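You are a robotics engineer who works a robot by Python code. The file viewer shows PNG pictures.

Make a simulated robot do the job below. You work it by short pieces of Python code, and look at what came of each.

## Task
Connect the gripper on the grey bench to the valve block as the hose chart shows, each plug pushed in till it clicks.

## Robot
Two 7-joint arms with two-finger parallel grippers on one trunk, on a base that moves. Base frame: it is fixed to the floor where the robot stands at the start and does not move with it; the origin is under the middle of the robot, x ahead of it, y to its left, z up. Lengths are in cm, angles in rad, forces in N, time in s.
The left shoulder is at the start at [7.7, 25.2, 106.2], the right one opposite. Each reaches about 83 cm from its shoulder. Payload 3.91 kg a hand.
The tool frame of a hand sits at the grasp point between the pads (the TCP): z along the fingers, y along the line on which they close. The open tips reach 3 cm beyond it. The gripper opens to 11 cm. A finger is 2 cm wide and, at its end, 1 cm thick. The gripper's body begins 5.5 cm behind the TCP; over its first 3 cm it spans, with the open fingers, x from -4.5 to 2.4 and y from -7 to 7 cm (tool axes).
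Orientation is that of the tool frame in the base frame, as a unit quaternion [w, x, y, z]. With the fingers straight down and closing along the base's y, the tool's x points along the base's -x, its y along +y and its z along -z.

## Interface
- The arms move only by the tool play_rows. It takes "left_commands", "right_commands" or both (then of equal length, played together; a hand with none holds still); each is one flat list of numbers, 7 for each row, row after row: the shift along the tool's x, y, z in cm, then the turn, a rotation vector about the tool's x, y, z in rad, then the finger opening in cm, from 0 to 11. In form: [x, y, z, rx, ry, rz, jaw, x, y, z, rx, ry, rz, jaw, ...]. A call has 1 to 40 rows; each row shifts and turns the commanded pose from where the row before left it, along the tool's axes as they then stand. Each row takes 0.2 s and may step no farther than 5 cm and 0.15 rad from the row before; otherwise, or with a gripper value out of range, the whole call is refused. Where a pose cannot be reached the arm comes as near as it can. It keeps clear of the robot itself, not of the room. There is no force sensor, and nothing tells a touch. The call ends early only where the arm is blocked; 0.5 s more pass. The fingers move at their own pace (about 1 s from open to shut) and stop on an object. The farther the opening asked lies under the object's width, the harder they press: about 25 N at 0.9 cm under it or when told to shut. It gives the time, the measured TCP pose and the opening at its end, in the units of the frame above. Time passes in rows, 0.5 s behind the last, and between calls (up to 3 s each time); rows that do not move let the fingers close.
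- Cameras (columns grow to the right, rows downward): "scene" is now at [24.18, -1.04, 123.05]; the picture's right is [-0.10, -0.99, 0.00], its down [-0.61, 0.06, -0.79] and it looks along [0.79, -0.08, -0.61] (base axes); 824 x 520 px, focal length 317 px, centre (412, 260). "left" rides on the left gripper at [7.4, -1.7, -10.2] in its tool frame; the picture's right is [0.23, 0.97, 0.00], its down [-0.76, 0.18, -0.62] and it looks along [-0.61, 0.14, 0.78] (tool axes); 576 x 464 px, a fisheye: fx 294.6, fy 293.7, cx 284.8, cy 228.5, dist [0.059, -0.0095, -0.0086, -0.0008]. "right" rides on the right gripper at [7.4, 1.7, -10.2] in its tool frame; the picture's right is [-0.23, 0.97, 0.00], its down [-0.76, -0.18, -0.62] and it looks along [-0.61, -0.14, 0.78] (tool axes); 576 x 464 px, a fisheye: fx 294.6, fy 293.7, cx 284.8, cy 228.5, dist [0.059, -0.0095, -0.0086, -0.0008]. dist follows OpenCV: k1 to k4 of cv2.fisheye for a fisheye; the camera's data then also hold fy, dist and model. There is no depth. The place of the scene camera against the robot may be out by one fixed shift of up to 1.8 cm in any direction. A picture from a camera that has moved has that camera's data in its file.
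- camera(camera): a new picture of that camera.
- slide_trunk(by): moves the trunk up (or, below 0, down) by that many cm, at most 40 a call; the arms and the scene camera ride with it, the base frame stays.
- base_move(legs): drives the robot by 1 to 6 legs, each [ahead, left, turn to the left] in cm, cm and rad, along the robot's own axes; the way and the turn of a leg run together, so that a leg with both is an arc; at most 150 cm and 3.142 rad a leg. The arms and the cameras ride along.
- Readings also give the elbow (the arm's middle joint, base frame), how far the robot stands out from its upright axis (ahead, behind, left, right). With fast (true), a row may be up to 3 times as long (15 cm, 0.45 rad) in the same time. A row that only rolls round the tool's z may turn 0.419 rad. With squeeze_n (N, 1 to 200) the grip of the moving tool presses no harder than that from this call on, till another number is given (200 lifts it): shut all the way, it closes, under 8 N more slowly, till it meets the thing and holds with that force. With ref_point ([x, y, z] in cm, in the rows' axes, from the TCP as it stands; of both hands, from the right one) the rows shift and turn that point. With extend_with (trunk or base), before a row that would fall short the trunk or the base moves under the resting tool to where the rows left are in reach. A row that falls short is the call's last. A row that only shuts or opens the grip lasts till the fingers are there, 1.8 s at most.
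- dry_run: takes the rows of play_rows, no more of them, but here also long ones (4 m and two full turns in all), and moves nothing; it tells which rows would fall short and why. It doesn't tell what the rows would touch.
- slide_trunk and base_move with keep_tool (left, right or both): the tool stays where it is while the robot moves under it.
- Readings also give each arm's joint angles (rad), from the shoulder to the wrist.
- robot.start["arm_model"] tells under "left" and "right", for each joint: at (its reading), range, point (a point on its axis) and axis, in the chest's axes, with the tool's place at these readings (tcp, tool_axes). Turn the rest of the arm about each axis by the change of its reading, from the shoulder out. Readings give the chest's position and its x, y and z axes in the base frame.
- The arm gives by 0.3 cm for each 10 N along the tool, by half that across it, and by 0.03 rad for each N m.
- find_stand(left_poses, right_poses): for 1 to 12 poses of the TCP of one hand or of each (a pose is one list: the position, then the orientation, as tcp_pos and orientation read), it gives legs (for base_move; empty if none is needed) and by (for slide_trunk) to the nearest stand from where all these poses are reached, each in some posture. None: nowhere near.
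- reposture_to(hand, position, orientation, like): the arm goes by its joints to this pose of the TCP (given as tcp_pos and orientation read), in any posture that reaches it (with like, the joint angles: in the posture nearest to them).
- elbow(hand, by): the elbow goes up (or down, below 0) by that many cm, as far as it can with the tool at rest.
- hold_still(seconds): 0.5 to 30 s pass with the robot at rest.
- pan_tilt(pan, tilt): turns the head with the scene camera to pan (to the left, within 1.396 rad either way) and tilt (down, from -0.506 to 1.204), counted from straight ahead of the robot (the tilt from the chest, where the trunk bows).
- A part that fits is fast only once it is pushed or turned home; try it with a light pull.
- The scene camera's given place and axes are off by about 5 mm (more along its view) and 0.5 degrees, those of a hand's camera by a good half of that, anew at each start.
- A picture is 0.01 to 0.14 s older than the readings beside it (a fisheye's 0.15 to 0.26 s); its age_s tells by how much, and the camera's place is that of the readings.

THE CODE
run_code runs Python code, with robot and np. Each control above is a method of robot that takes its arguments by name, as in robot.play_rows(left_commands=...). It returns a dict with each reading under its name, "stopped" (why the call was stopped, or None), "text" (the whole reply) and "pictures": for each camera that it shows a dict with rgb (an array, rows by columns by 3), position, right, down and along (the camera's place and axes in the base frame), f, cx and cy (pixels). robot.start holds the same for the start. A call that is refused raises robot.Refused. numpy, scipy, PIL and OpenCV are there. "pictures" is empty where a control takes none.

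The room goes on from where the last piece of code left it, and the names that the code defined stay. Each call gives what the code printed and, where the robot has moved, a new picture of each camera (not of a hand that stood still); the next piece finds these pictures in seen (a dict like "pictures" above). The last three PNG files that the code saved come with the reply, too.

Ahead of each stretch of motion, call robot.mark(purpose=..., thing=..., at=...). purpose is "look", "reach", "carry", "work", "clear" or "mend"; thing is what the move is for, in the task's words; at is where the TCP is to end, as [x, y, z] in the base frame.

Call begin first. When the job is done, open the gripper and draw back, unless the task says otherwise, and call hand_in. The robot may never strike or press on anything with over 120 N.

Request:
begin()

```text
The code runs in /workdir/runs/start0.
time_s: 0.0
left_tcp_pos: [44.33, 22.92, 99.88]
left_orientation: [-0.001, 0.0, 1.0, 0.0]
left_grip_width: 11.01
left_joint angles: [2.039, 0.82, -1.042, 2.033, 1.726, -2.011, 1.229]
left_elbow: [32.16, 47.91, 105.47]
right_tcp_pos: [33.02, -16.03, 103.23]
right_orientation: [0.0, 0.0, 1.0, 0.0]
right_grip_width: 11.0
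right_joint angles: [2.135, 0.646, -0.951, 2.32, -1.119, 2.011, -1.365]
right_elbow: [35.67, -42.96, 108.0]
trunk travel left (down, up): [-32.5, 18.9]
robot x, y, heading: [0.1, 0.12, 0.002]
stands out: [49.1, 31.1, 55.3, 50.9]
chest position: [6.04, 0.0, 107.3]
chest axes: [[0.8457, 0.0, -0.5337], [0.0, 1.0, 0.0], [0.5337, 0.0, 0.8457]]
head pan, tilt: [-0.099, 0.656]
at 0 s; pictures: scene, right, left
```

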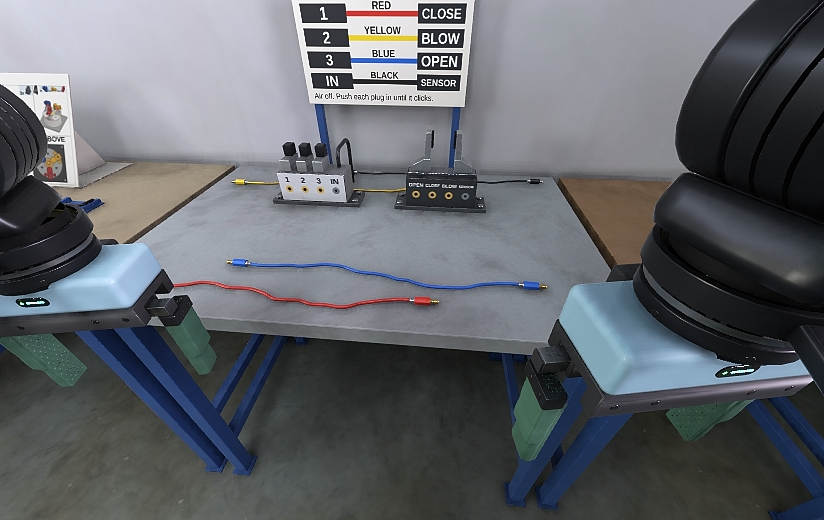

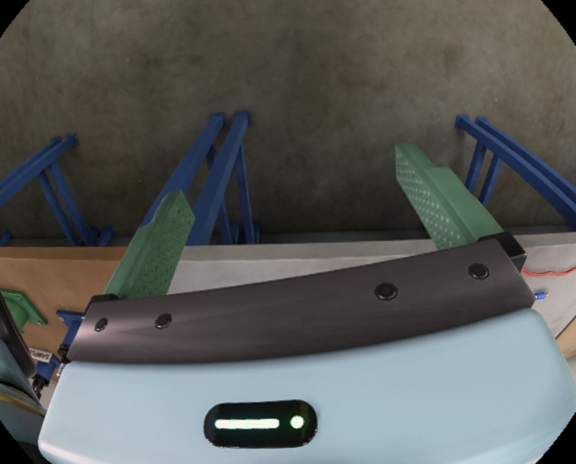

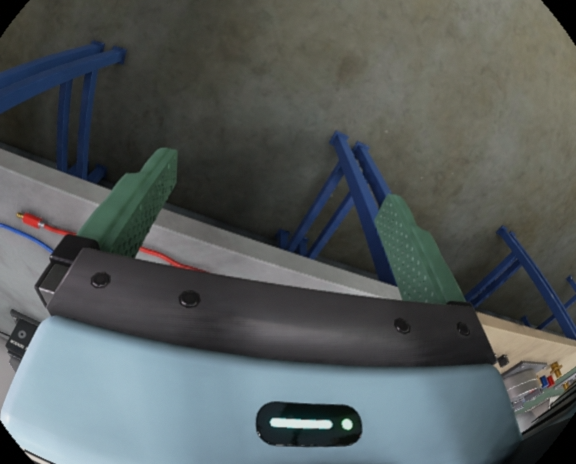

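```python
import numpy as np, cv2, json
from PIL import Image
print(robot.start.keys())
for k,v in robot.start.items():
    if k not in('pictures','text'): print(k, v)
p=robot.start['pictures']['scene']
print({k:v for k,v in p.items() if k!='rgb'})
for c in ('left','right'):
    print({k:v for k,v in robot.start['pictures'][c].items() if k!='rgb'})
def crop(p,x0,y0,x1,y1,s,name):
    im=Image.fromarray(p['rgb']).crop((x0,y0,x1,y1)).resize((int((x1-x0)*s),int((y1-y0)*s)),Image.BICUBIC); im.save(name)
crop(p,220,110,560,230,4,'a.png')
crop(p,150,230,570,350,3,'b.png')
crop(p,280,0,490,120,4,'c.png')
```

```text
dict_keys(['stopped', 'text', 'time_s', 'left_tcp_pos', 'left_orientation', 'left_grip_width', 'left_joint angles', 'left_elbow', 'right_tcp_pos', 'right_orientation', 'right_grip_width', 'right_joint angles', 'right_elbow', 'trunk travel left (down, up)', 'robot x, y, heading', 'stands out', 'chest position', 'chest axes', 'head pan, tilt', 'pictures', 'arm_model'])
stopped None
time_s 0.0
left_tcp_pos [44.33, 22.92, 99.88]
left_orientation [-0.001, 0.0, 1.0, 0.0]
left_grip_width 11.01
left_joint angles [2.039, 0.82, -1.042, 2.033, 1.726, -2.011, 1.229]
left_elbow [32.16, 47.91, 105.47]
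right_tcp_pos [33.02, -16.03, 103.23]
right_orientation [0.0, 0.0, 1.0, 0.0]
right_grip_width 11.0
right_joint angles [2.135, 0.646, -0.951, 2.32, -1.119, 2.011, -1.365]
right_elbow [35.67, -42.96, 108.0]
trunk travel left (down, up) [-32.5, 18.9]
robot x, y, heading [0.1, 0.12, 0.002]
stands out [49.1, 31.1, 55.3, 50.9]
chest position [6.04, 0.0, 107.3]
chest axes [[0.8457, 0.0, -0.5337], [0.0, 1.0, 0.0], [0.5337, 0.0, 0.8457]]
head pan, tilt [-0.099, 0.656]
arm_model {'left': {'at': [2.03854, 0.82118, -1.04126, 2.03244, 1.72561, -2.0101, 1.22906], 'range': [[-1.15192, 2.96706], [-0.40143, 2.56563], [-2.56563, 2.56563], [0.03491, 2.51327], [-2.86234, 2.86234], [-2.00713, 2.00713], [-3.00197, 3.00197]], 'point': [[2.0, 18.2, 0.0], [2.0, 25.2, 0.0], [8.07, 32.51, 3.07], [23.25, 47.79, 12.43], [25.63, 40.59, 19.37], [26.25, 22.78, 30.27], [29.19, 22.78, 25.62]], 'axis': [[0.0, -1.0, 0.0], [-0.4509, 0.0, 0.8926], [-0.6082, -0.7319, -0.3073], [0.7191, -0.3442, -0.6036], [-0.0299, 0.8526, -0.5218], [-0.7968, -0.3355, -0.5026], [-0.5335, 0.0001, 0.8458]], 'slides': [False, False, False, False, False, False, False], 'tcp': [36.39, 22.78, 14.2], 'tool_axes': [[-0.8458, -0.0005, -0.5335], [-0.0003, 1.0, -0.0003], [0.5335, -0.0001, -0.8458]]}, 'right': {'at': [2.13471, 0.64647, -0.95173, 2.31954, -1.11841, 2.00992, -1.36555], 'range': [[-1.15192, 2.96706], [-0.40143, 2.56563], [-2.56563, 2.56563], [0.03491, 2.51327], [-2.86234, 2.86234], [-2.00713, 2.00713], [-3.00197, 3.00197]], 'point': [[2.0, -18.2, 0.0], [2.0, -25.2, 0.0], [8.74, -31.21, 4.26], [24.77, -43.3, 16.46], [22.7, -34.58, 21.5], [14.7, -16.07, 26.95], [17.64, -16.07, 22.3]], 'axis': [[0.0, -1.0, 0.0], [0.5345, 0.0, -0.8452], [0.6746, -0.6023, 0.4267], [-0.7307, -0.4632, 0.5015], [-0.3827, 0.8862, 0.261], [-0.8278, -0.2035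, -0.5228], [0.534, -0.0001, -0.8455]], 'slides': [False, False, False, False, False, False, False], 'tcp': [24.85, -16.07, 10.88], 'tool_axes': [[-0.8455, 0.0002, -0.534], [0.0003, 1.0, 0.0], [0.534, -0.0001, -0.8455]]}}
{'position': array([ 24.18,  -1.04, 123.05]), 'right': array([-0.0997, -0.995 ,  0.    ]), 'down': array([-0.6077,  0.0609, -0.7918]), 'along': array([ 0.7879, -0.079 , -0.6108]), 'f': 316.7, 'cx': 412.0, 'cy': 260.0, 'age_s': 0.021}
{'position': array([ 37.03,  21.06, 110.01]), 'right': array([-2.278e-01,  9.736e-01, -4.000e-04]), 'down': array([0.761 , 0.1784, 0.6238]), 'along': array([ 0.6074,  0.1418, -0.7816]), 'f': 294.6, 'cx': 284.8, 'cy': 228.5, 'fy': 293.7, 'dist': array([ 0.059 , -0.0095, -0.0086, -0.0008]), 'model': 'fisheye', 'age_s': 0.222}
{'position': array([ 25.58, -14.23, 113.4 ]), 'right': array([ 2.266e-01,  9.740e-01, -9.000e-04]), 'down': array([ 0.7616, -0.1767,  0.6234]), 'along': array([ 0.6071, -0.142 , -0.7819]), 'f': 294.6, 'cx': 284.8, 'cy': 228.5, 'fy': 293.7, 'dist': array([ 0.059 , -0.0095, -0.0086, -0.0008]), 'model': 'fisheye', 'age_s': 0.19}
at 0 s; pictures: a.png, b.png, c.png
```

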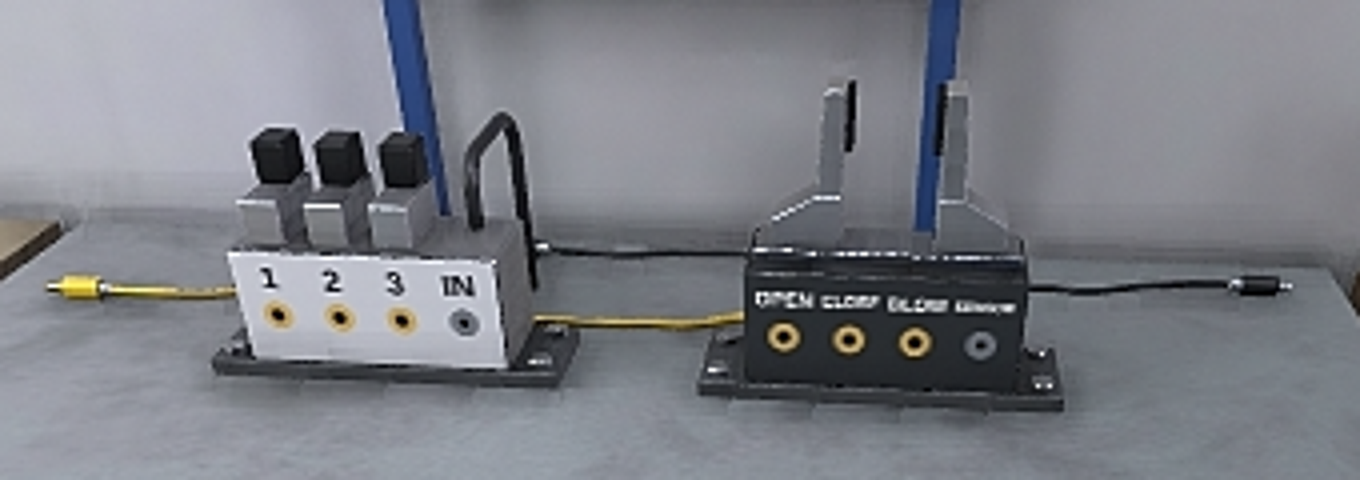

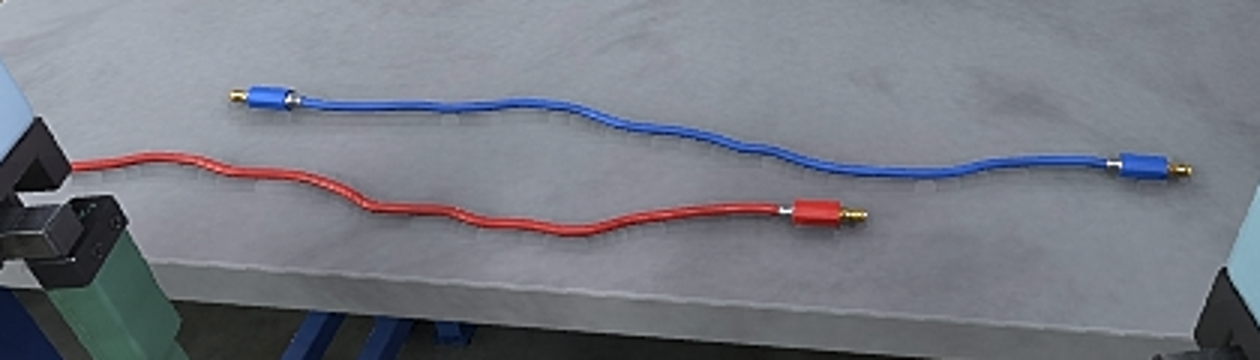

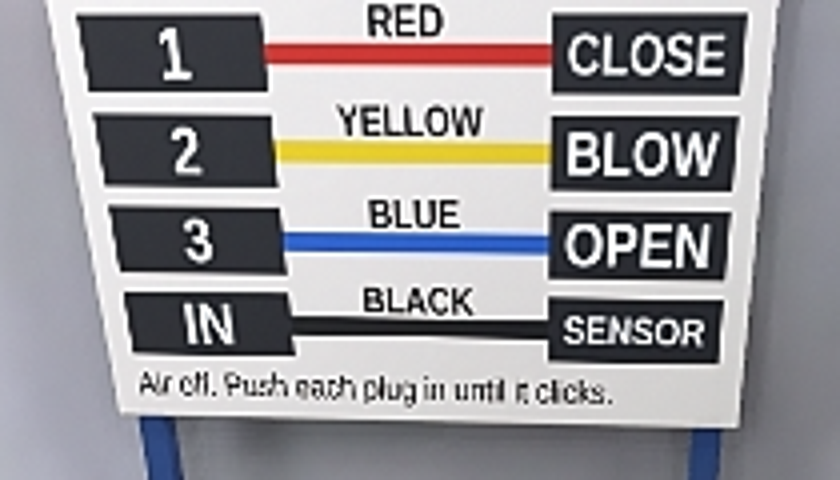

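```python
from scipy.spatial.transform import Rotation as Rot
from scipy.optimize import least_squares
np.set_printoptions(precision=3,suppress=True,linewidth=160)
def camR(p): 
    M=np.array([p['right'],p['down'],p['along']]).T
    u,s,vt=np.linalg.svd(M); return u@vt
def ray(p,u,v):
    if p.get('model')=='fisheye':
        x=(u-p['cx'])/p['f']; y=(v-p['cy'])/p['fy']; td=np.hypot(x,y); k=p['dist']; t=td
        for i in range(20):
            f=t*(1+k[0]*t**2+k[1]*t**4+k[2]*t**6+k[3]*t**8)-td
            t-=f/(1+3*k[0]*t**2+5*k[1]*t**4+7*k[2]*t**6+9*k[3]*t**8)
        d=np.array([np.sin(t)*x/max(td,1e-9),np.sin(t)*y/max(td,1e-9),np.cos(t)])
    else:
        d=np.array([(u-p['cx'])/p['f'],(v-p['cy'])/p['f'],1.]); d/=np.linalg.norm(d)
    return camR(p)@d
def proj(p,X):
    X=np.asarray(X,float); c=(X-p['position'])@camR(p)
    if p.get('model')=='fisheye':
        r=np.hypot(c[...,0],c[...,1]); t=np.arctan2(r,c[...,2]); k=p['dist']
        td=t*(1+k[0]*t**2+k[1]*t**4+k[2]*t**6+k[3]*t**8)
        return np.stack([p['cx']+p['f']*td*c[...,0]/np.maximum(r,1e-9),p['cy']+p['fy']*td*c[...,1]/np.maximum(r,1e-9)],-1)
    return np.stack([p['cx']+p['f']*c[...,0]/c[...,2],p['cy']+p['f']*c[...,1]/c[...,2]],-1)
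def onz(p,u,v,z):
    d=ray(p,u,v); return p['position']+d*(z-p['position'][2])/d[2]
def tri(obs):
    A=np.zeros((3,3));b=np.zeros(3)
    for p,u,v in obs:
        d=ray(p,u,v);M=np.eye(3)-np.outer(d,d);A+=M;b+=M@p['position']
    X=np.linalg.solve(A,b)
    return X,[proj(p,X)-np.array([u,v]) for p,u,v in obs]
S0=robot.start['pictures']
crop(S0['left'],0,180,120,280,8,'a.png')
crop(S0['right'],476,230,576,330,8,'b.png')
print(tri([(S0['scene'],424,301),(S0['left'],32,220)]))
print(tri([(S0['scene'],238,262),(S0['right'],540,296)]))
```

```text
(array([61.541, -6.754, 85.755]), [array([-0.215, -2.048]), array([ 0.456, -2.572])])
(array([74.339, 26.697, 86.579]), [array([ 0.773, -1.549]), array([ 0.403, -1.538])])
at 0 s; pictures: a.png, b.png
```

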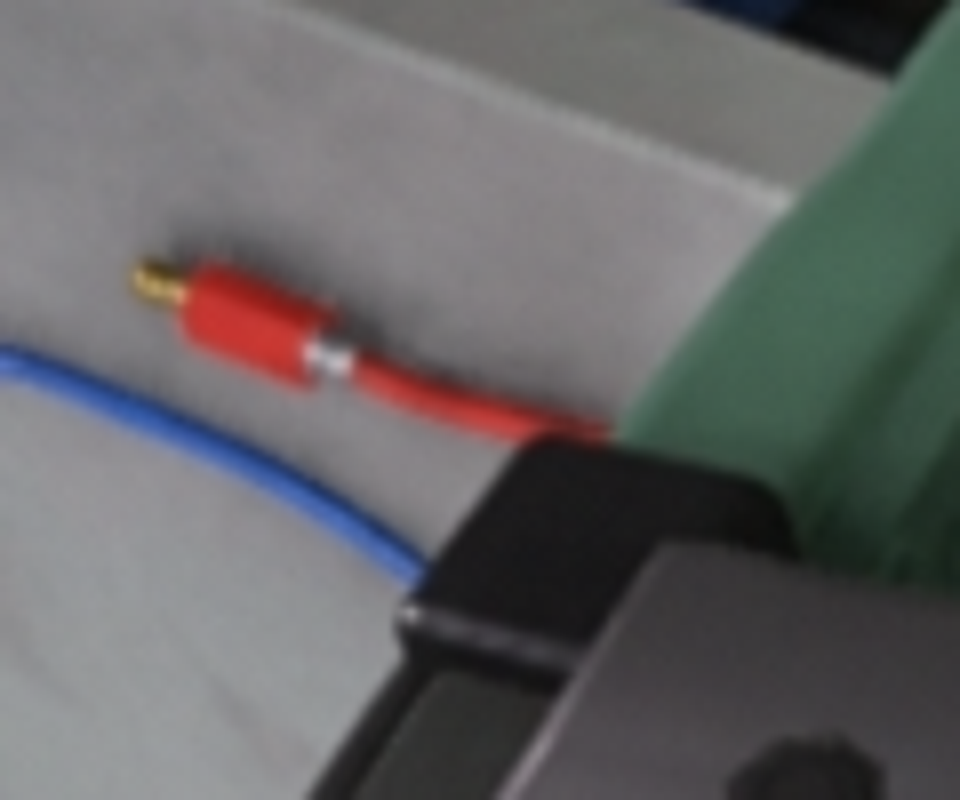

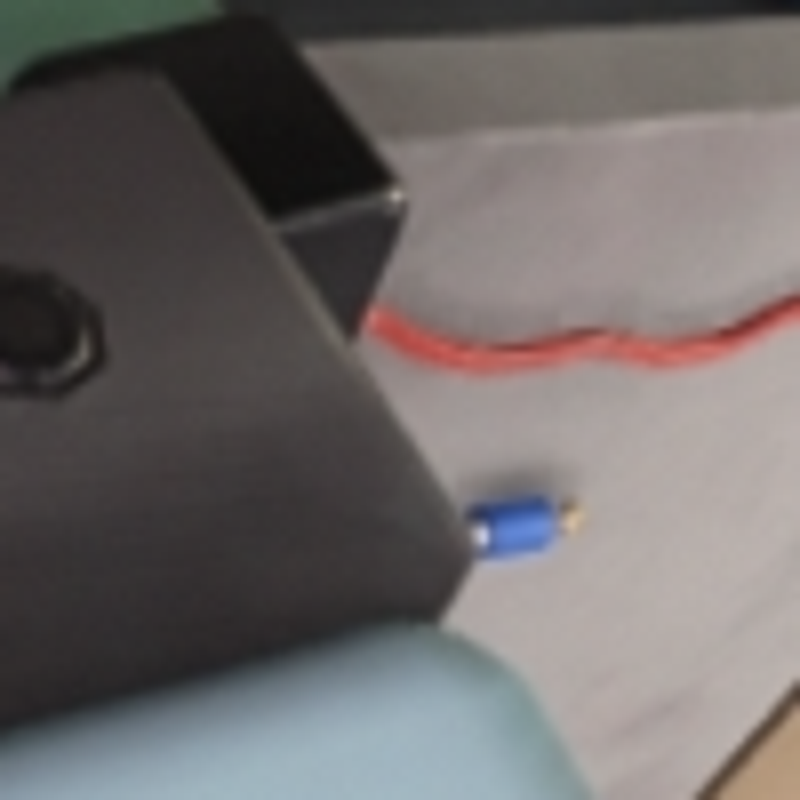

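```python
p=S0['scene']
for z in (85,):
  for n,(u,v,dz) in dict(redR=(422,301,.8),redRtip=(439,302,.8),blueL=(240,262.5,.8),blueLtip=(227,262,.8),blueR=(531,285.5,.8),blueRtip=(547,287,.8),yelL=(240,182,.8),yelLtip=(232,182,.8),blkR=(534,181,.8),blkL=(353,171.5,.8),
    edgeL=(210,317,0),edgeR=(550,343,0),backL=(240,165,0),backR=(552,177,0),rightedge=(610,268,0),leftedge=(135,245,0),
    vbFL=(273,203,0),vbFR=(360,206.5,0),vbBR=(364.5,195,0),grFL=(395,208,0),grFR=(486,212.5,0),vfaceBL=(283,199,1),vfaceBR=(347,201.5,1),gfaceBL=(406,205,1),gfaceBR=(475,207,1),post=(330,164,0),post2=(450,168,0),yel=(380,191,.3),redhose=(174,285,.3)).items():
    print(n,onz(p,u,v,z+dz))
```

```text
redR [61.052 -6.393 85.8  ]
redRtip [60.545 -9.144 85.8  ]
blueL [74.724 26.845 85.8  ]
blueLtip [75.132 29.367 85.8  ]
blueR [ 62.918 -25.778  85.8  ]
blueRtip [ 62.269 -28.386  85.8  ]
yelL [113.033  38.958  85.8  ]
yelLtip [113.258  41.21   85.8  ]
blkR [105.401 -44.079  85.8  ]
blkL [117.546   7.508  85.8  ]
edgeL [61.665 27.582 85.   ]
edgeR [ 51.389 -24.131  85.   ]
backL [128.602  44.136  85.   ]
backR [109.392 -51.503  85.   ]
rightedge [ 67.02  -43.238  85.   ]
leftedge [84.173 51.291 85.   ]
vbFL [100.646  27.139  85.   ]
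vbFR [96.522  4.872 85.   ]
vbBR [102.916   3.864  85.   ]
grFL [94.858 -3.854 85.   ]
grFR [ 90.359 -25.834  85.   ]
vfaceBL [100.627  24.395  86.   ]
vfaceBR [97.609  8.053 86.   ]
gfaceBL [94.271 -6.575 86.   ]
gfaceBR [ 91.558 -23.281  86.   ]
post [126.595  15.401  85.   ]
post2 [119.363 -22.631  85.   ]
yel [104.318  -0.325  85.3  ]
redhose [69.867 36.728 85.3  ]
at 0 s; pictures: none, as the robot has not moved
```

```python
robot.mark(purpose="look",thing="hose chart",at=[44.3,22.9,99.9])
r=robot.pan_tilt(pan=0.0,tilt=0.25)
print(r['text'])
P1=robot.camera(camera='scene')['pictures']['scene']
Image.fromarray(P1['rgb']).resize((1648,1040),Image.BICUBIC).save('a.png')
robot.mark(purpose="look",thing="room between the base and the grey bench",at=[44.3,22.9,99.9])
r=robot.pan_tilt(pan=0.0,tilt=1.2)
P2=robot.camera(camera='scene')['pictures']['scene']
print({k:v for k,v in P1.items() if k!='rgb'},{k:v for k,v in P2.items() if k!='rgb'})
```

```text
time_s: 1.3
left_tcp_pos: [44.33, 22.92, 99.89]
left_orientation: [-0.001, 0.0, 1.0, 0.0]
left_grip_width: 11.01
left_joint angles: [2.039, 0.822, -1.042, 2.033, 1.726, -2.011, 1.229]
left_elbow: [32.16, 47.91, 105.47]
right_tcp_pos: [33.01, -16.03, 103.23]
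right_orientation: [0.0, 0.0, 1.0, 0.0]
right_grip_width: 11.0
right_joint angles: [2.135, 0.646, -0.951, 2.32, -1.119, 2.011, -1.365]
right_elbow: [35.67, -42.96, 108.0]
trunk travel left (down, up): [-32.5, 18.9]
robot x, y, heading: [0.1, 0.12, 0.002]
stands out: [49.1, 31.1, 55.3, 50.9]
chest position: [6.04, 0.0, 107.3]
chest axes: [[0.8457, 0.0, -0.5336], [0.0, 1.0, 0.0], [0.5336, 0.0, 0.8457]]
head pan, tilt: [-0.002, 0.25]
{'position': array([ 25.3 ,  -0.02, 127.56]), 'right': array([-0.001, -1.   ,  0.   ]), 'down': array([-0.247,  0.   , -0.969]), 'along': array([ 0.969, -0.001, -0.247]), 'f': 316.7, 'cx': 412.0, 'cy': 260.0, 'age_s': 0.025} {'position': array([ 20.52,  -0.01, 118.59]), 'right': array([-0.001, -1.   ,  0.   ]), 'down': array([-0.921,  0.001, -0.39 ]), 'along': array([ 0.39 , -0.001, -0.921]), 'f': 316.7, 'cx': 412.0, 'cy': 260.0, 'age_s': 0.036}
at 3 s; pictures: scene, a.png
```

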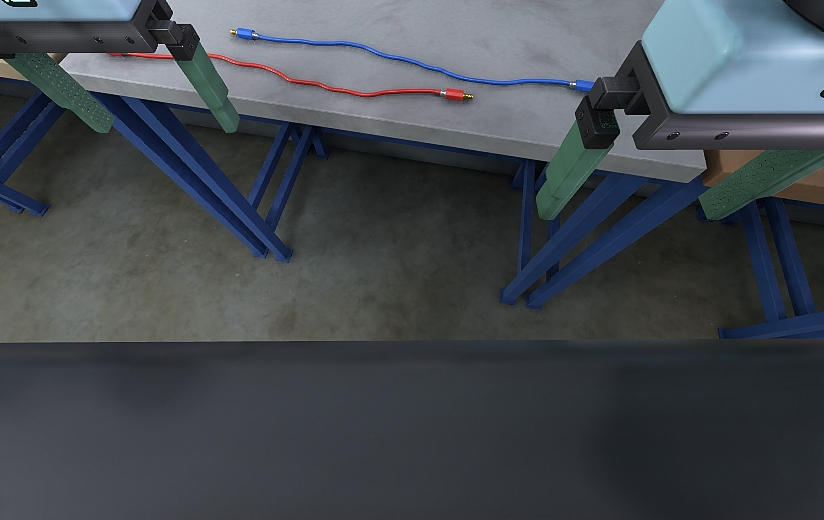

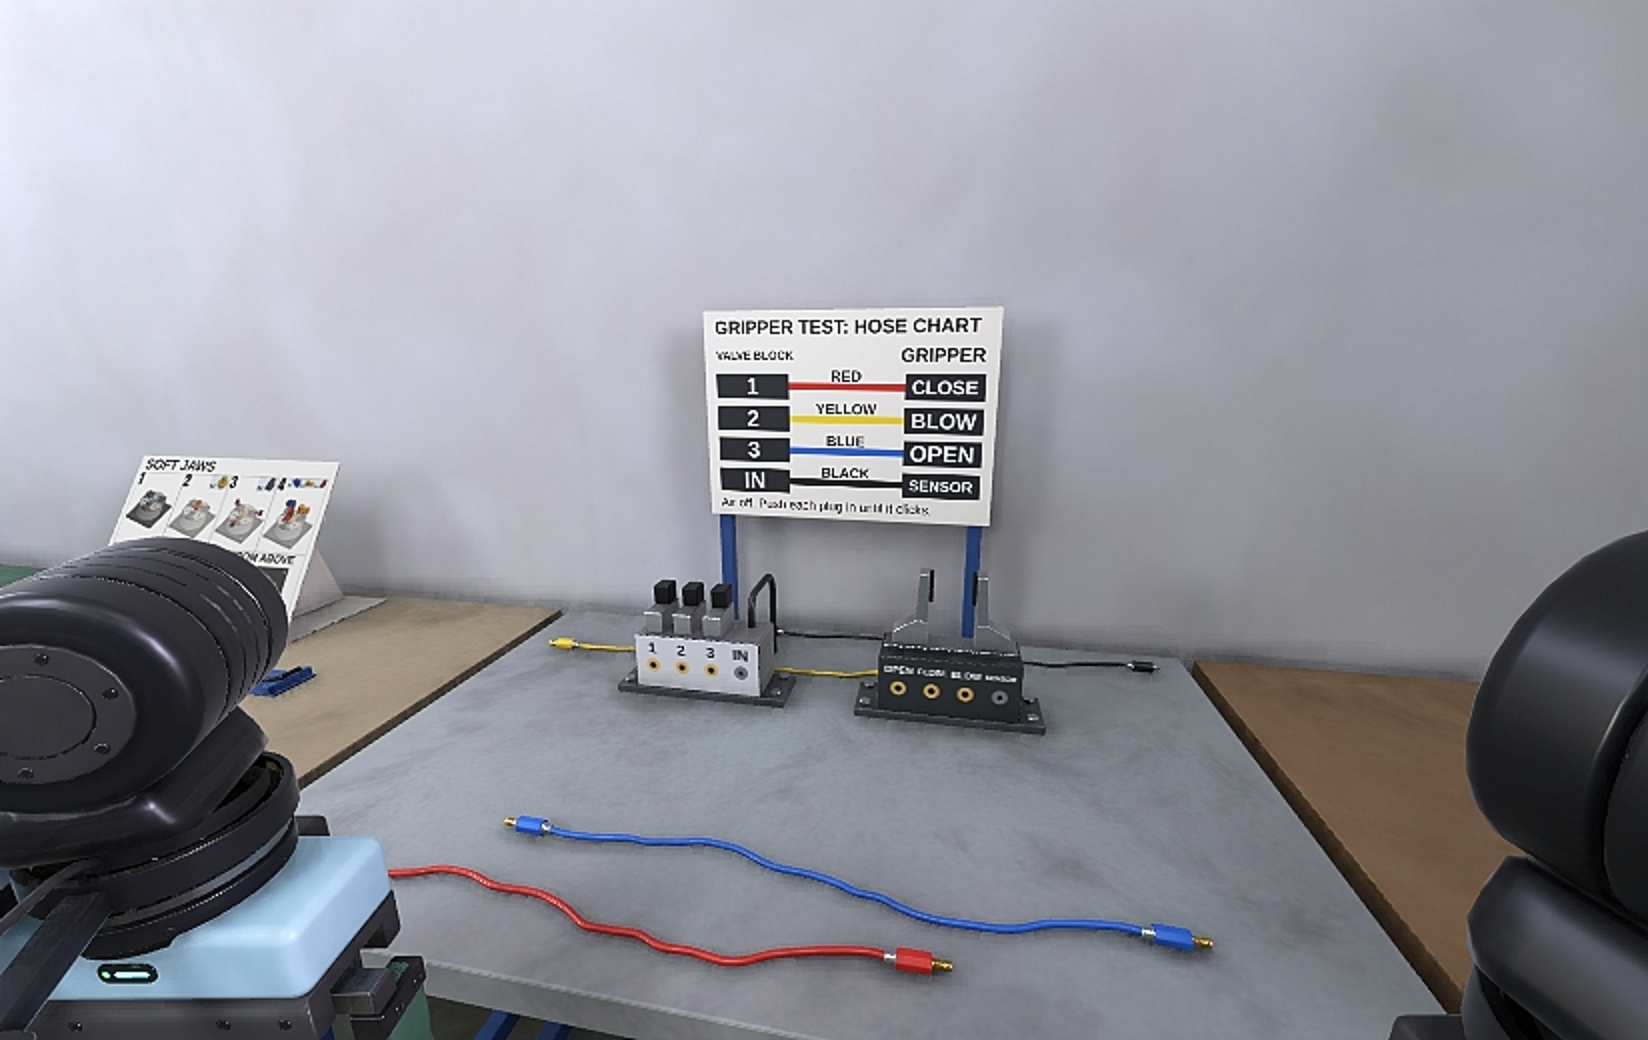

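```python
print(tri([(P1,457,480),(P2,455,95)]), tri([(P1,265,412.5),(P2,245,34)]))
for uv in [(72,73),(300,110),(500,139),(700,169),(500,302),(290,262)]:
    print(uv,onz(P2,*uv,85),onz(P2,*uv,0))
print('base view',[onz(S0['right'],u,2,0) for u in (100,288,480)],[onz(S0['left'],u,2,0) for u in (100,288,480)])
AM=robot.start['arm_model']
def mkfk(h):
    m=AM[h]; q0=np.array(m['at']);pt=np.array(m['point']);ax=np.array(m['axis']);ax/=np.linalg.norm(ax,axis=1)[:,None]
    T0=np.array(m['tool_axes']).T; tcp=np.array(m['tcp'])
    def fk(q):
        R=np.eye(3);t=np.zeros(3);P=[];A=[]
        for i in range(7):
            P.append(R@pt[i]+t);A.append(R@ax[i])
            Ri=Rot.from_rotvec(ax[i]*(q[i]-q0[i])).as_matrix()
            t=t+R@(pt[i]-Ri@pt[i]);R=R@Ri
        return R@tcp+t,R@T0,np.array(P),np.array(A)
    return fk
FK={h:mkfk(h) for h in('left','right')}
CH=np.array(robot.start['chest axes']).T; CP=np.array(robot.start['chest position'])
for h in FK:
    p_,R_,P,A=FK[h](AM[h]['at']); print(h,CH@p_+CP,(CH@R_).round(3),(P@CH.T+CP))
```

```text
(array([64.668, -7.023, 82.155]), [array([-0.403, -0.015]), array([0.391, 0.005])]) (array([78.097, 28.802, 83.288]), [array([-0.461,  0.045]), array([ 0.509, -0.023])])
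(72, 73) [66.008 52.154 85.   ] [181.114 184.156   0.   ]
(300, 110) [58.24  16.079 85.   ] [153.69   56.793  -0.   ]
(500, 139) [ 52.789 -12.145  85.   ] [134.446 -42.852   0.   ]
(700, 169) [ 47.658 -37.814  85.   ] [ 116.331 -133.479   -0.   ]
(500, 302) [29.76  -9.619 85.   ] [ 53.142 -33.935   0.   ]
(290, 262) [34.516 13.987 85.   ] [69.932 49.406  0.   ]
base view [array([ -7.98 , -77.569,   0.   ]), array([ 17.321, -11.29 ,   0.   ]), array([23.183, 62.095,  0.   ])] [array([ 35.064, -48.365,   0.   ]), array([28.615, 20.13 ,  0.   ]), array([ 2.197, 86.501, -0.   ])]
left [44.394 22.78  99.888] [[-1. -0. -0.]
 [-0.  1. -0.]
 [ 0. -0. -1.]] [[  7.731  18.2   106.233]
 [  7.731  25.2   106.233]
 [ 14.503  32.51  105.589]
 [ 32.336  47.79  105.404]
 [ 38.053  40.59  110.002]
 [ 44.395  22.78  118.89 ]
 [ 44.399  22.78  113.388]]
right [ 32.862 -16.07  103.239] [[-1.  0.  0.]
 [ 0.  1. -0.]
 [-0. -0. -1.]] [[  7.731 -18.2   106.233]
 [  7.731 -25.2   106.233]
 [ 15.705 -31.21  106.238]
 [ 35.773 -43.3   108.   ]
 [ 36.712 -34.58  113.368]
 [ 32.855 -16.07  122.246]
 [ 32.86  -16.07  116.745]]
at 3 s; pictures: none, as the robot has not moved
```

```python
RNG={h:np.array(AM[h]['range']) for h in AM}
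def ik(h,pos,R,q0,cp=None,ch=None,w=0.02,center=None):
    cp=CP if cp is None else cp; ch=CH if ch is None else ch
    pc=ch.T@(np.asarray(pos)-cp); Rc=ch.T@R
    lo,hi=RNG[h][:,0]+1e-4,RNG[h][:,1]-1e-4
    q0=np.clip(q0,lo+1e-3,hi-1e-3)
    c=q0 if center is None else center
    def f(q):
        p_,R_,_,_=FK[h](q)
        return np.r_[p_-pc,20*Rot.from_matrix(R_@Rc.T).as_rotvec(),w*(q-c)]
    s=least_squares(f,q0,bounds=(lo,hi),max_nfev=80)
    return s.x,np.linalg.norm(s.fun[:6])
ez=np.array([0,0,1.])
def toolR(a,th,opt='A'):
    a=np.asarray(a,float);a=a/np.linalg.norm(a)
    up=ez-a*(a@ez);up/=np.linalg.norm(up)
    z=np.sin(th)*a-np.cos(th)*up
    x=-np.cos(th)*a-np.sin(th)*up
    if opt=='B':x=-x
    return np.array([x,np.cross(z,x),z]).T
def quat(R):
    q=Rot.from_matrix(R).as_quat();return [float(q[3]),float(q[0]),float(q[1]),float(q[2])]
def qR(q): return Rot.from_quat([q[1],q[2],q[3],q[0]]).as_matrix()
items=[('left','redL',(61,59,85),(0,1,0)),('right','redR',(61,5.6,85),(0,-1,0)),('left','bluL',(68,41,85),(0,1,0)),('right','bluR',(66.7,-13,85),(0,-1,0)),
('left','p1',(91.5,41,89),(1,0,0)),('left','pIN',(91.5,29,89),(1,0,0)),('right','OPEN',(91.5,9.5,89),(1,0,0)),('right','SENS',(91.5,-2.5,89),(1,0,0)),
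('left','yelL',(103,60,85),(0,1,0)),('right','yelR',(103,6,85),(0,-1,0)),('left','blkL',(114,30,85),(0,1,0)),('right','blkR',(112,-23,85),(0,-1,0))]
for u0 in (20,30):
  for opt,th in (('A',.45),('B',.7)):
    print('---',u0,opt)
    for h,n,g,a in items:
        R=toolR(a,th,opt);pos=np.array(g)-[u0,19,0]-2.2*R[:,2]
        q0=np.array(AM[h]['at'])
        best=None
        for d7 in (-1.5,0,1.5,3,-3):
            qq=q0.copy();qq[6]+=d7
            q,e=ik(h,pos,R,qq)
            if best is None or e<best[1]-0.02:best=(q,e)
        q,e=best
        print(n,round(e,2),q.round(2),(CH@FK[h](q)[2][3]+CP).round(0))
```

```text
--- 20 A
redL 0.0 [ 1.82  1.2  -1.29  2.22  1.22 -2.01  2.51] [ 22.  55. 102.]
redR 0.0 [ 2.09  0.39 -1.59  2.01 -1.6   2.01  0.06] [ 40. -35. 105.]
bluL 0.0 [ 2.06  0.6  -1.55  1.9   1.38 -2.01  2.84] [ 37.  42. 104.]
bluR 0.0 [ 1.99  0.89 -1.47  2.02 -1.86  2.01 -0.49] [ 31. -49. 103.]
p1 0.0 [ 1.97  0.53 -1.23  1.3   1.07 -1.43  0.71] [ 38.  40. 102.]
pIN 0.0 [ 1.97  0.25 -1.2   1.17  0.96 -1.5   0.83] [ 40.  31. 102.]
OPEN 0.0 [ 2.04  0.26 -1.35  1.16 -2.08  1.43 -2.27] [ 41. -31. 104.]
SENS 0.0 [ 1.99  0.53 -1.26  1.29 -2.06  1.42 -2.42] [ 38. -39. 103.]
yelL 8.3 [ 2.04  0.17 -0.96  0.19  0.51 -1.3   1.56] [ 41.  28. 105.]
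yelR 10.19 [ 2.08 -0.19 -1.41  0.19 -2.2   1.37 -1.23] [ 40. -16. 105.]
blkL 18.58 [ 2.05 -0.17 -1.22  0.19  0.72 -1.12  1.9 ] [ 40.  17. 105.]
blkR 15.18 [ 2.05  0.19 -1.24  0.19 -2.38  1.07 -1.56] [ 41. -29. 104.]
--- 20 B
redL 0.0 [ 2.27  1.06 -1.9   2.23  1.21 -2.01 -0.44] [ 27.  53. 108.]
redR 0.0 [ 2.82 -0.16 -2.43  1.9  -1.    1.3   3.  ] [ 34. -18. 125.]
bluL 0.0 [ 2.24  0.44 -1.85  1.83  1.46 -2.01 -0.22] [ 39.  37. 109.]
bluR 0.0 [ 2.24  0.75 -1.85  1.99 -1.82  2.01  2.78] [ 34. -46. 108.]
p1 0.0 [ 2.1   0.67 -1.55  1.54  0.97 -1.14 -2.14] [ 36.  43. 105.]
pIN 0.0 [ 2.15  0.39 -1.63  1.43  0.96 -1.2  -1.96] [ 40.  35. 107.]
OPEN 0.0 [ 1.82  0.31 -1.12  1.42 -2.5   1.45  0.94] [ 39. -33.  98.]
SENS 0.0 [ 1.66  0.52 -0.86  1.54 -2.51  1.45  0.7 ] [ 35. -40.  94.]
yelL 8.21 [ 2.03  0.12 -1.27  0.19  0.56 -1.3  -1.49] [ 41.  26. 104.]
yelR 11.24 [ 2.05 -0.24 -1.44  0.19 -2.41  1.42  1.93] [ 39. -14. 104.]
blkL 19.52 [ 2.04 -0.21 -1.35  0.19  0.63 -1.16 -1.23] [ 40.  15. 104.]
blkR 15.08 [ 2.06  0.15 -1.67  0.19 -2.22  1.05  1.67] [ 41. -27. 103.]
--- 30 A
redL 1.15 [ 2.54  1.37 -2.1   2.51  1.36 -1.85  2.7 ] [ 17.  57. 109.]
redR 0.0 [ 2.07  0.35 -1.59  2.31 -1.46  1.99  0.43] [ 40. -34. 104.]
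bluL 1.67 [ 2.26  0.63 -1.78  2.29  1.57 -1.87 -3.  ] [ 36.  42. 109.]
bluR 0.0 [ 2.04  1.03 -1.55  2.39 -1.75  2.01 -0.23] [ 27. -52. 104.]
p1 0.0 [ 1.81  0.71 -1.08  1.79  1.01 -1.63  0.92] [34. 45. 99.]
pIN 0.0 [ 1.85  0.41 -1.13  1.69  0.91 -1.72  1.08] [38. 36. 99.]
OPEN 0.0 [ 1.95  0.43 -1.27  1.68 -2.14  1.63 -2.  ] [ 39. -36. 101.]
SENS 0.0 [ 1.86  0.72 -1.15  1.79 -2.1   1.59 -2.19] [ 34. -45. 100.]
yelL 0.99 [ 2.03  0.16 -0.7   0.19  0.26 -1.56  1.52] [ 41.  29. 105.]
yelR 3.22 [ 2.1  -0.23 -1.52  0.19 -2.06  1.62 -1.18] [ 39. -15. 105.]
blkL 11.32 [ 2.08 -0.21 -1.33  0.19  0.87 -1.35  1.93] [ 40.  16. 105.]
blkR 7.62 [ 2.06  0.19 -1.25  0.19 -2.35  1.3  -1.58] [ 41. -29. 105.]
--- 30 B
redL 1.29 [ 2.43  1.15 -2.12  2.51  1.3  -2.01 -0.21] [ 23.  55. 109.]
redR 0.0 [ 2.19  0.18 -1.78  2.19 -1.34  2.01 -2.67] [ 41. -28. 107.]
bluL 0.0 [ 2.26  0.48 -1.87  2.18  1.61 -2.01  0.12] [ 38.  38. 109.]
bluR 1.16 [ 2.29  0.86 -1.92  2.34 -1.72  2.01  3.  ] [ 31. -49. 109.]
p1 0.0 [ 2.07  0.86 -1.52  1.98  0.89 -1.3  -1.94] [ 32.  48. 105.]
pIN 0.0 [ 2.16  0.52 -1.63  1.87  0.88 -1.39 -1.71] [ 38.  39. 107.]
OPEN 0.0 [ 1.82  0.47 -1.22  1.86 -2.46  1.62  1.21] [ 38. -38.  98.]
SENS 0.0 [ 1.53  0.68 -0.83  1.98 -2.49  1.62  0.89] [ 31. -44.  92.]
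yelL 0.88 [ 2.03  0.12 -1.24  0.19  0.54 -1.54 -1.5 ] [ 41.  26. 104.]
yelR 4.43 [ 2.06 -0.29 -1.58  0.19 -2.24  1.67  1.99] [ 39. -13. 104.]
blkL 12.43 [ 2.05 -0.26 -1.47  0.19  0.76 -1.39 -1.19] [ 39.  14. 104.]
blkR 7.49 [ 2.07  0.14 -1.78  0.19 -2.09  1.28  1.67] [ 41. -27. 104.]
at 3 s; pictures: none, as the robot has not moved
```

```python
robot.mark(purpose="reach",thing="blue hose",at=[71.2,28.6,99.9])
r=robot.pan_tilt(pan=0.0,tilt=0.72)
r=robot.base_move(legs=[[21.8,16.9,-0.196]])
print(r['text'])
```

```text
time_s: 6.6
left_tcp_pos: [71.29, 28.21, 99.9]
left_orientation: [-0.001, 0.099, 0.995, -0.001]
left_grip_width: 11.01
left_joint angles: [2.039, 0.82, -1.042, 2.033, 1.726, -2.011, 1.229]
left_elbow: [64.34, 55.03, 105.48]
right_tcp_pos: [52.37, -7.65, 103.22]
right_orientation: [0.0, 0.099, 0.995, 0.0]
right_grip_width: 11.0
right_joint angles: [2.135, 0.646, -0.951, 2.32, -1.119, 2.011, -1.365]
right_elbow: [49.82, -34.96, 107.85]
trunk travel left (down, up): [-32.5, 18.9]
robot x, y, heading: [23.67, 14.56, -0.197]
stands out: [49.1, 31.1, 55.3, 50.9]
chest position: [29.33, 13.38, 107.31]
chest axes: [[0.829, -0.1665, -0.5339], [0.1969, 0.9804, -0.0001], [0.5235, -0.105, 0.8455]]
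head pan, tilt: [-0.002, 0.723]
at 7 s; pictures: scene, right, left
```

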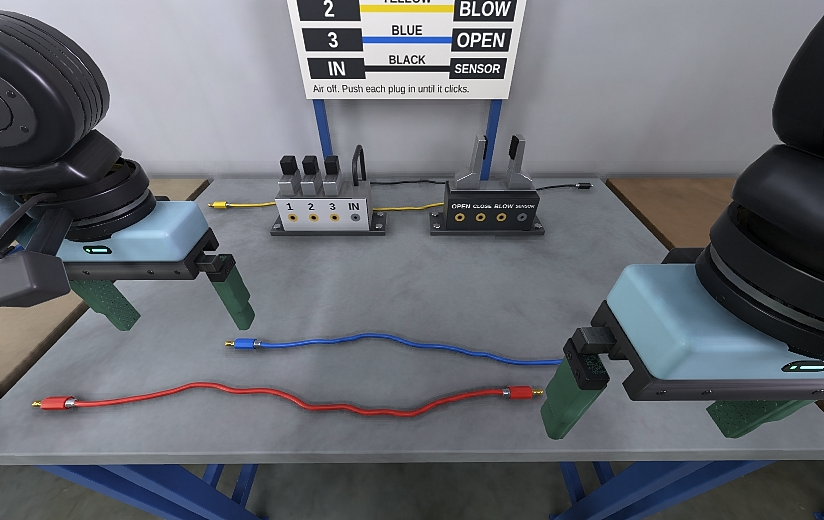

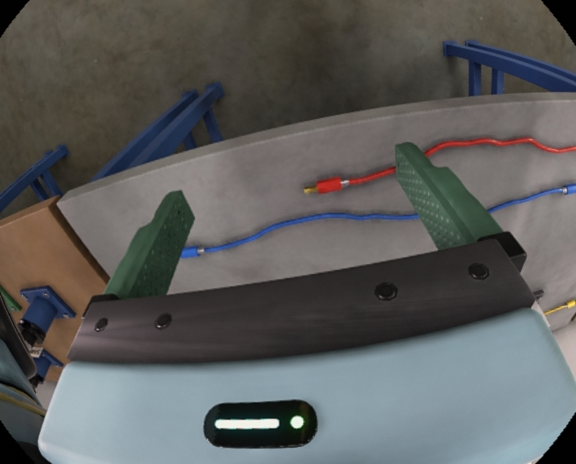

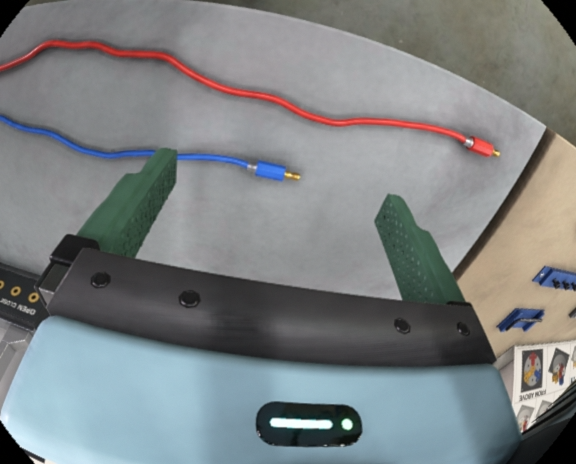

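```python
S1={k:dict(v) for k,v in seen.items()}
def zoom(p,cx,cy,w,h,s,name=None,grid=10,pts=None):
    x0,y0=int(round(cx-w/2)),int(round(cy-h/2))
    im=np.array(Image.fromarray(p['rgb']).crop((x0,y0,x0+w,y0+h)).resize((w*s,h*s),Image.BICUBIC))
    im=np.ascontiguousarray(im)
    if grid:
        for x in range((x0//grid+1)*grid,x0+w,grid):
            X=int((x-x0+.5)*s);cv2.line(im,(X,0),(X,8),(255,255,0),1);cv2.putText(im,str(x),(X-12,20),0,.38,(255,255,0),1)
        for y in range((y0//grid+1)*grid,y0+h,grid):
            Y=int((y-y0+.5)*s);cv2.line(im,(0,Y),(8,Y),(255,255,0),1);cv2.putText(im,str(y),(10,Y+4),0,.38,(255,255,0),1)
    if pts is not None:
        for u,v in np.reshape(pts,(-1,2)):
            cv2.circle(im,(int((u-x0+.5)*s),int((v-y0+.5)*s)),2,(0,255,0),-1)
    if name: Image.fromarray(im).save(name)
    return im
def save(ims,name,ax=1): Image.fromarray(np.concatenate(ims,ax)).save(name)
save([np.concatenate([zoom(S1['left'],273,172,70,40,10),zoom(S1['left'],482,147,70,40,10)],1),np.concatenate([zoom(S1['right'],327,186,70,40,10),zoom(S1['scene'],243,343,70,40,10)],1),np.concatenate([zoom(S1['scene'],522,392,70,40,10),zoom(S1['scene'],55,403,70,40,10)],1)],'a.png',0)
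zoom(S1['scene'],405,190,300,120,5,'b.png',20)
```

```text
at 7 s; pictures: a.png, b.png
```

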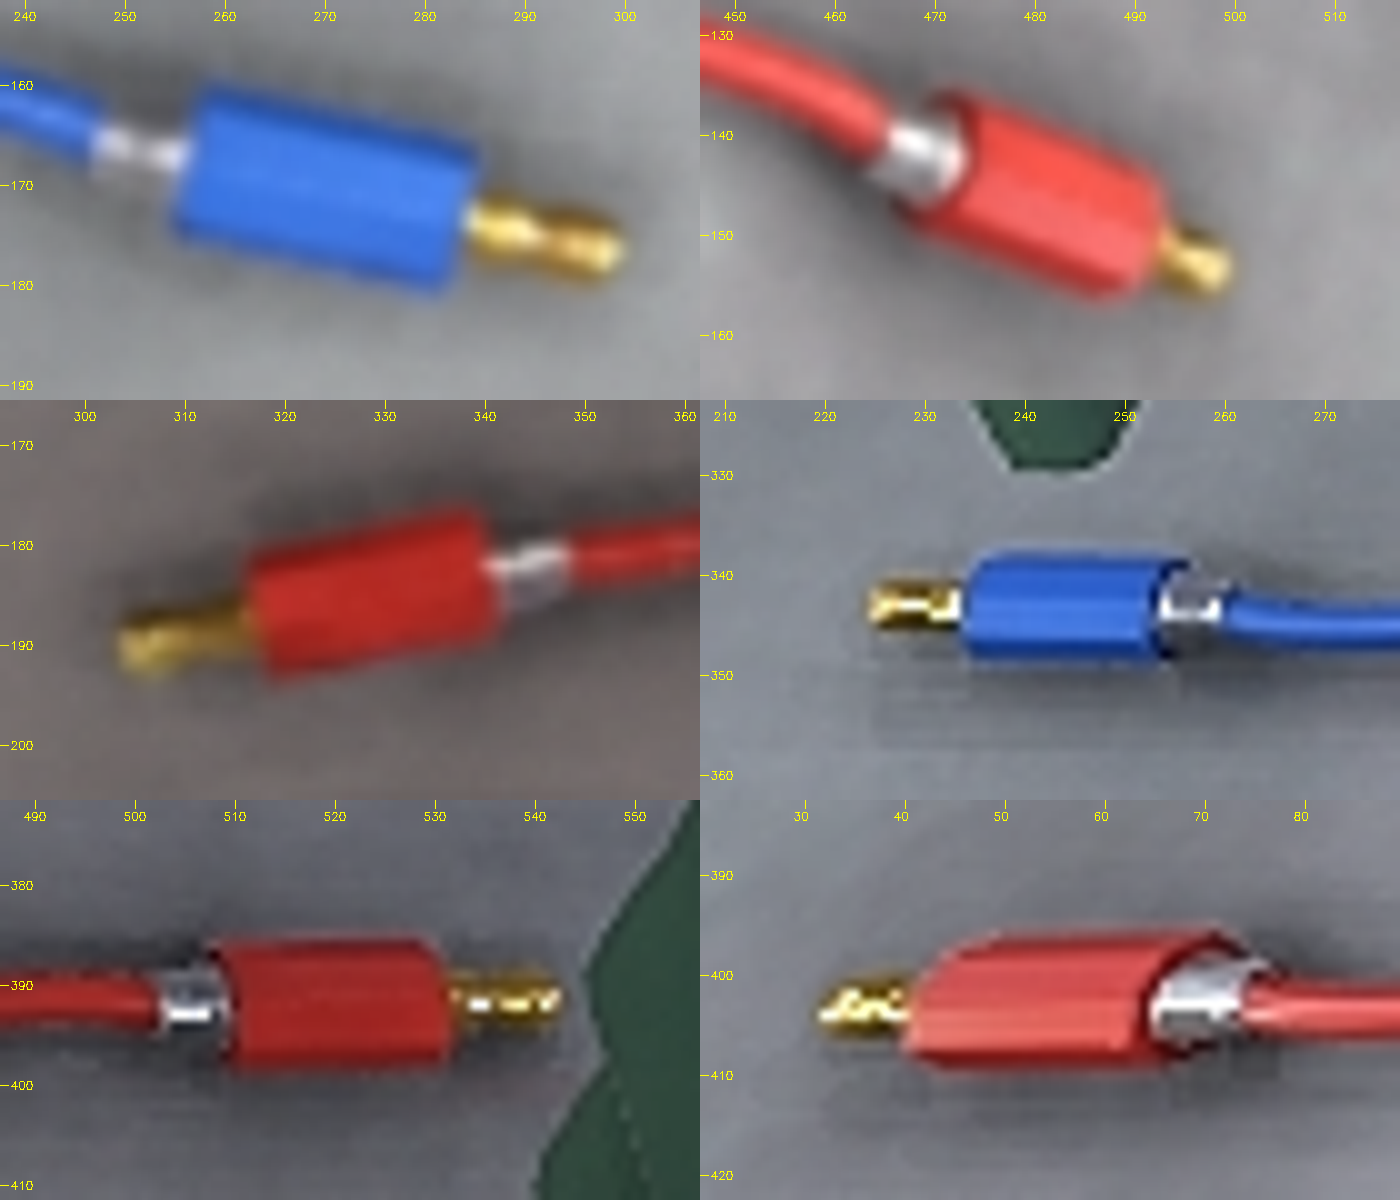

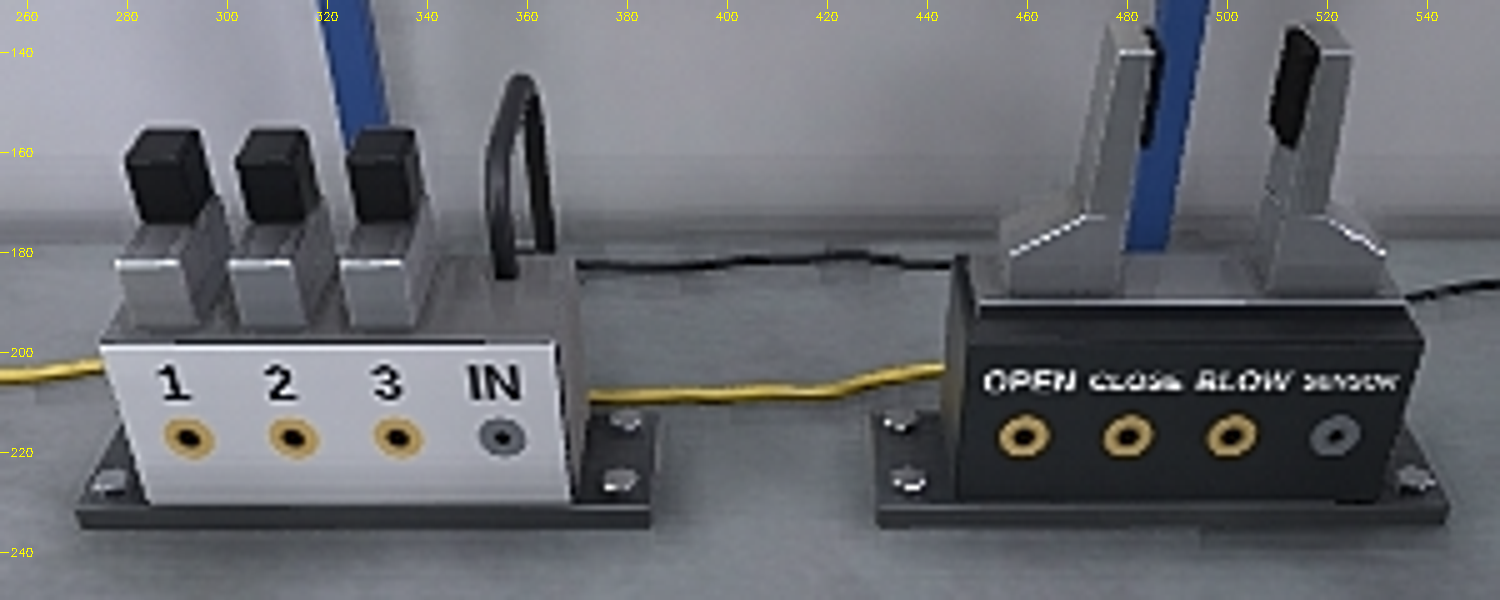

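```python
HD=-0.197; O=np.array([23.67,14.56,0]); RW=Rot.from_rotvec([0,0,HD]).as_matrix()
toW=lambda X:(np.asarray(X,float)-O)@RW
toB=lambda X:np.asarray(X,float)@RW.T+O
def camW(p):
    q=dict(p);q['position']=toW(p['position'])
    for k in('right','down','along'):q[k]=np.asarray(p[k])@RW
    return q
W0={k:camW(v) for k,v in S0.items()};W1={k:camW(v) for k,v in S1.items()};WP1=camW(P1);WP2=camW(P2)
print('blueL',tri([(W1['left'],270,170.6),(W1['scene'],244.5,343.2)]))
print('blueL hands',tri([(W1['left'],270,170.6),(W0['right'],540,295.3)]))
print('blueL scenes',tri([(W0['scene'],240,262.3),(W1['scene'],244.5,343.2),(WP2,244.5,34),(WP1,264.5,412.5)]))
print('redL',tri([(W1['left'],480.3,146),(W1['scene'],56,402.6)]))
print('redR',tri([(W1['right'],328.5,184.8),(W1['scene'],519.7,392)]))
print('redR hands',tri([(W1['right'],328.5,184.8),(W0['left'],32,220.3)]))
print('redR scenes',tri([(W0['scene'],422.5,301),(W1['scene'],519.7,392),(WP2,454.5,95),(WP1,457,480)]))
a0=[(289.3,188.5),(304.7,189),(320.2,189.6),(335.7,190.4),(415.5,194),(431.8,194.6),(448.2,195.3),(465,196)]
a1=[(292.4,217.1),(313.4,217.1),(334.2,217.1),(355.1,217.1),(459.5,216.9),(480.2,216.9),(501,216.8),(521.7,216.7)]
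for x,y in zip(a0,a1): print(tri([(W0['scene'],*x),(W1['scene'],*y)]))
save([zoom(S1['left'],25,300,50,70,10),zoom(S1['right'],195,252,50,70,10),zoom(S1['right'],552,190,48,70,10)],'a.png')
```

```text
blueL (array([48.764, 22.38 , 85.799]), [array([ 2.048, -4.198]), array([ 1.387, -3.123])])
blueL hands (array([48.51 , 22.428, 86.358]), [array([ 2.934, -3.781]), array([-1.029,  1.817])])
blueL scenes (array([49.183, 23.425, 84.457]), [array([-0.387,  0.404]), array([-1.605, -0.053]), array([ 1.022, -1.155]), array([0.237, 0.857])])
redL (array([41.528, 43.733, 83.249]), [array([ 1.102, -0.201]), array([ 1.529, -0.448])])
redR (array([ 42.077, -13.331,  84.862]), [array([ 0.088, -1.505]), array([ 0.197, -1.453])])
redR hands (array([ 41.567, -13.411,  86.026]), [array([-0.019, -0.022]), array([0.005, 0.023])])
redR scenes (array([ 42.099, -13.249,  84.428]), [array([0.011, 0.168]), array([-1.314,  0.062]), array([ 1.301, -2.125]), array([-0.093,  2.083])])
(array([73.956, 22.447, 88.842]), [array([ 0.272, -0.177]), array([-0.339,  0.266])])
(array([73.762, 18.388, 88.975]), [array([ 0.199, -0.155]), array([-0.246,  0.225])])
(array([73.786, 14.458, 88.969]), [array([ 0.12 , -0.108]), array([-0.147,  0.153])])
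(array([73.808, 10.533, 88.935]), [array([ 0.147, -0.151]), array([-0.179,  0.209])])
(array([74.038, -9.214, 88.792]), [array([ 0.113, -0.177]), array([-0.142,  0.23 ])])
(array([ 74.077, -13.16 ,  88.782]), [array([ 0.064, -0.105]), array([-0.081,  0.134])])
(array([ 74.111, -17.116,  88.772]), [array([ 0.07 , -0.119]), array([-0.091,  0.151])])
(array([ 74.347, -21.148,  88.649]), [array([ 0.034, -0.06 ]), array([-0.045,  0.075])])
at 7 s; pictures: a.png
```

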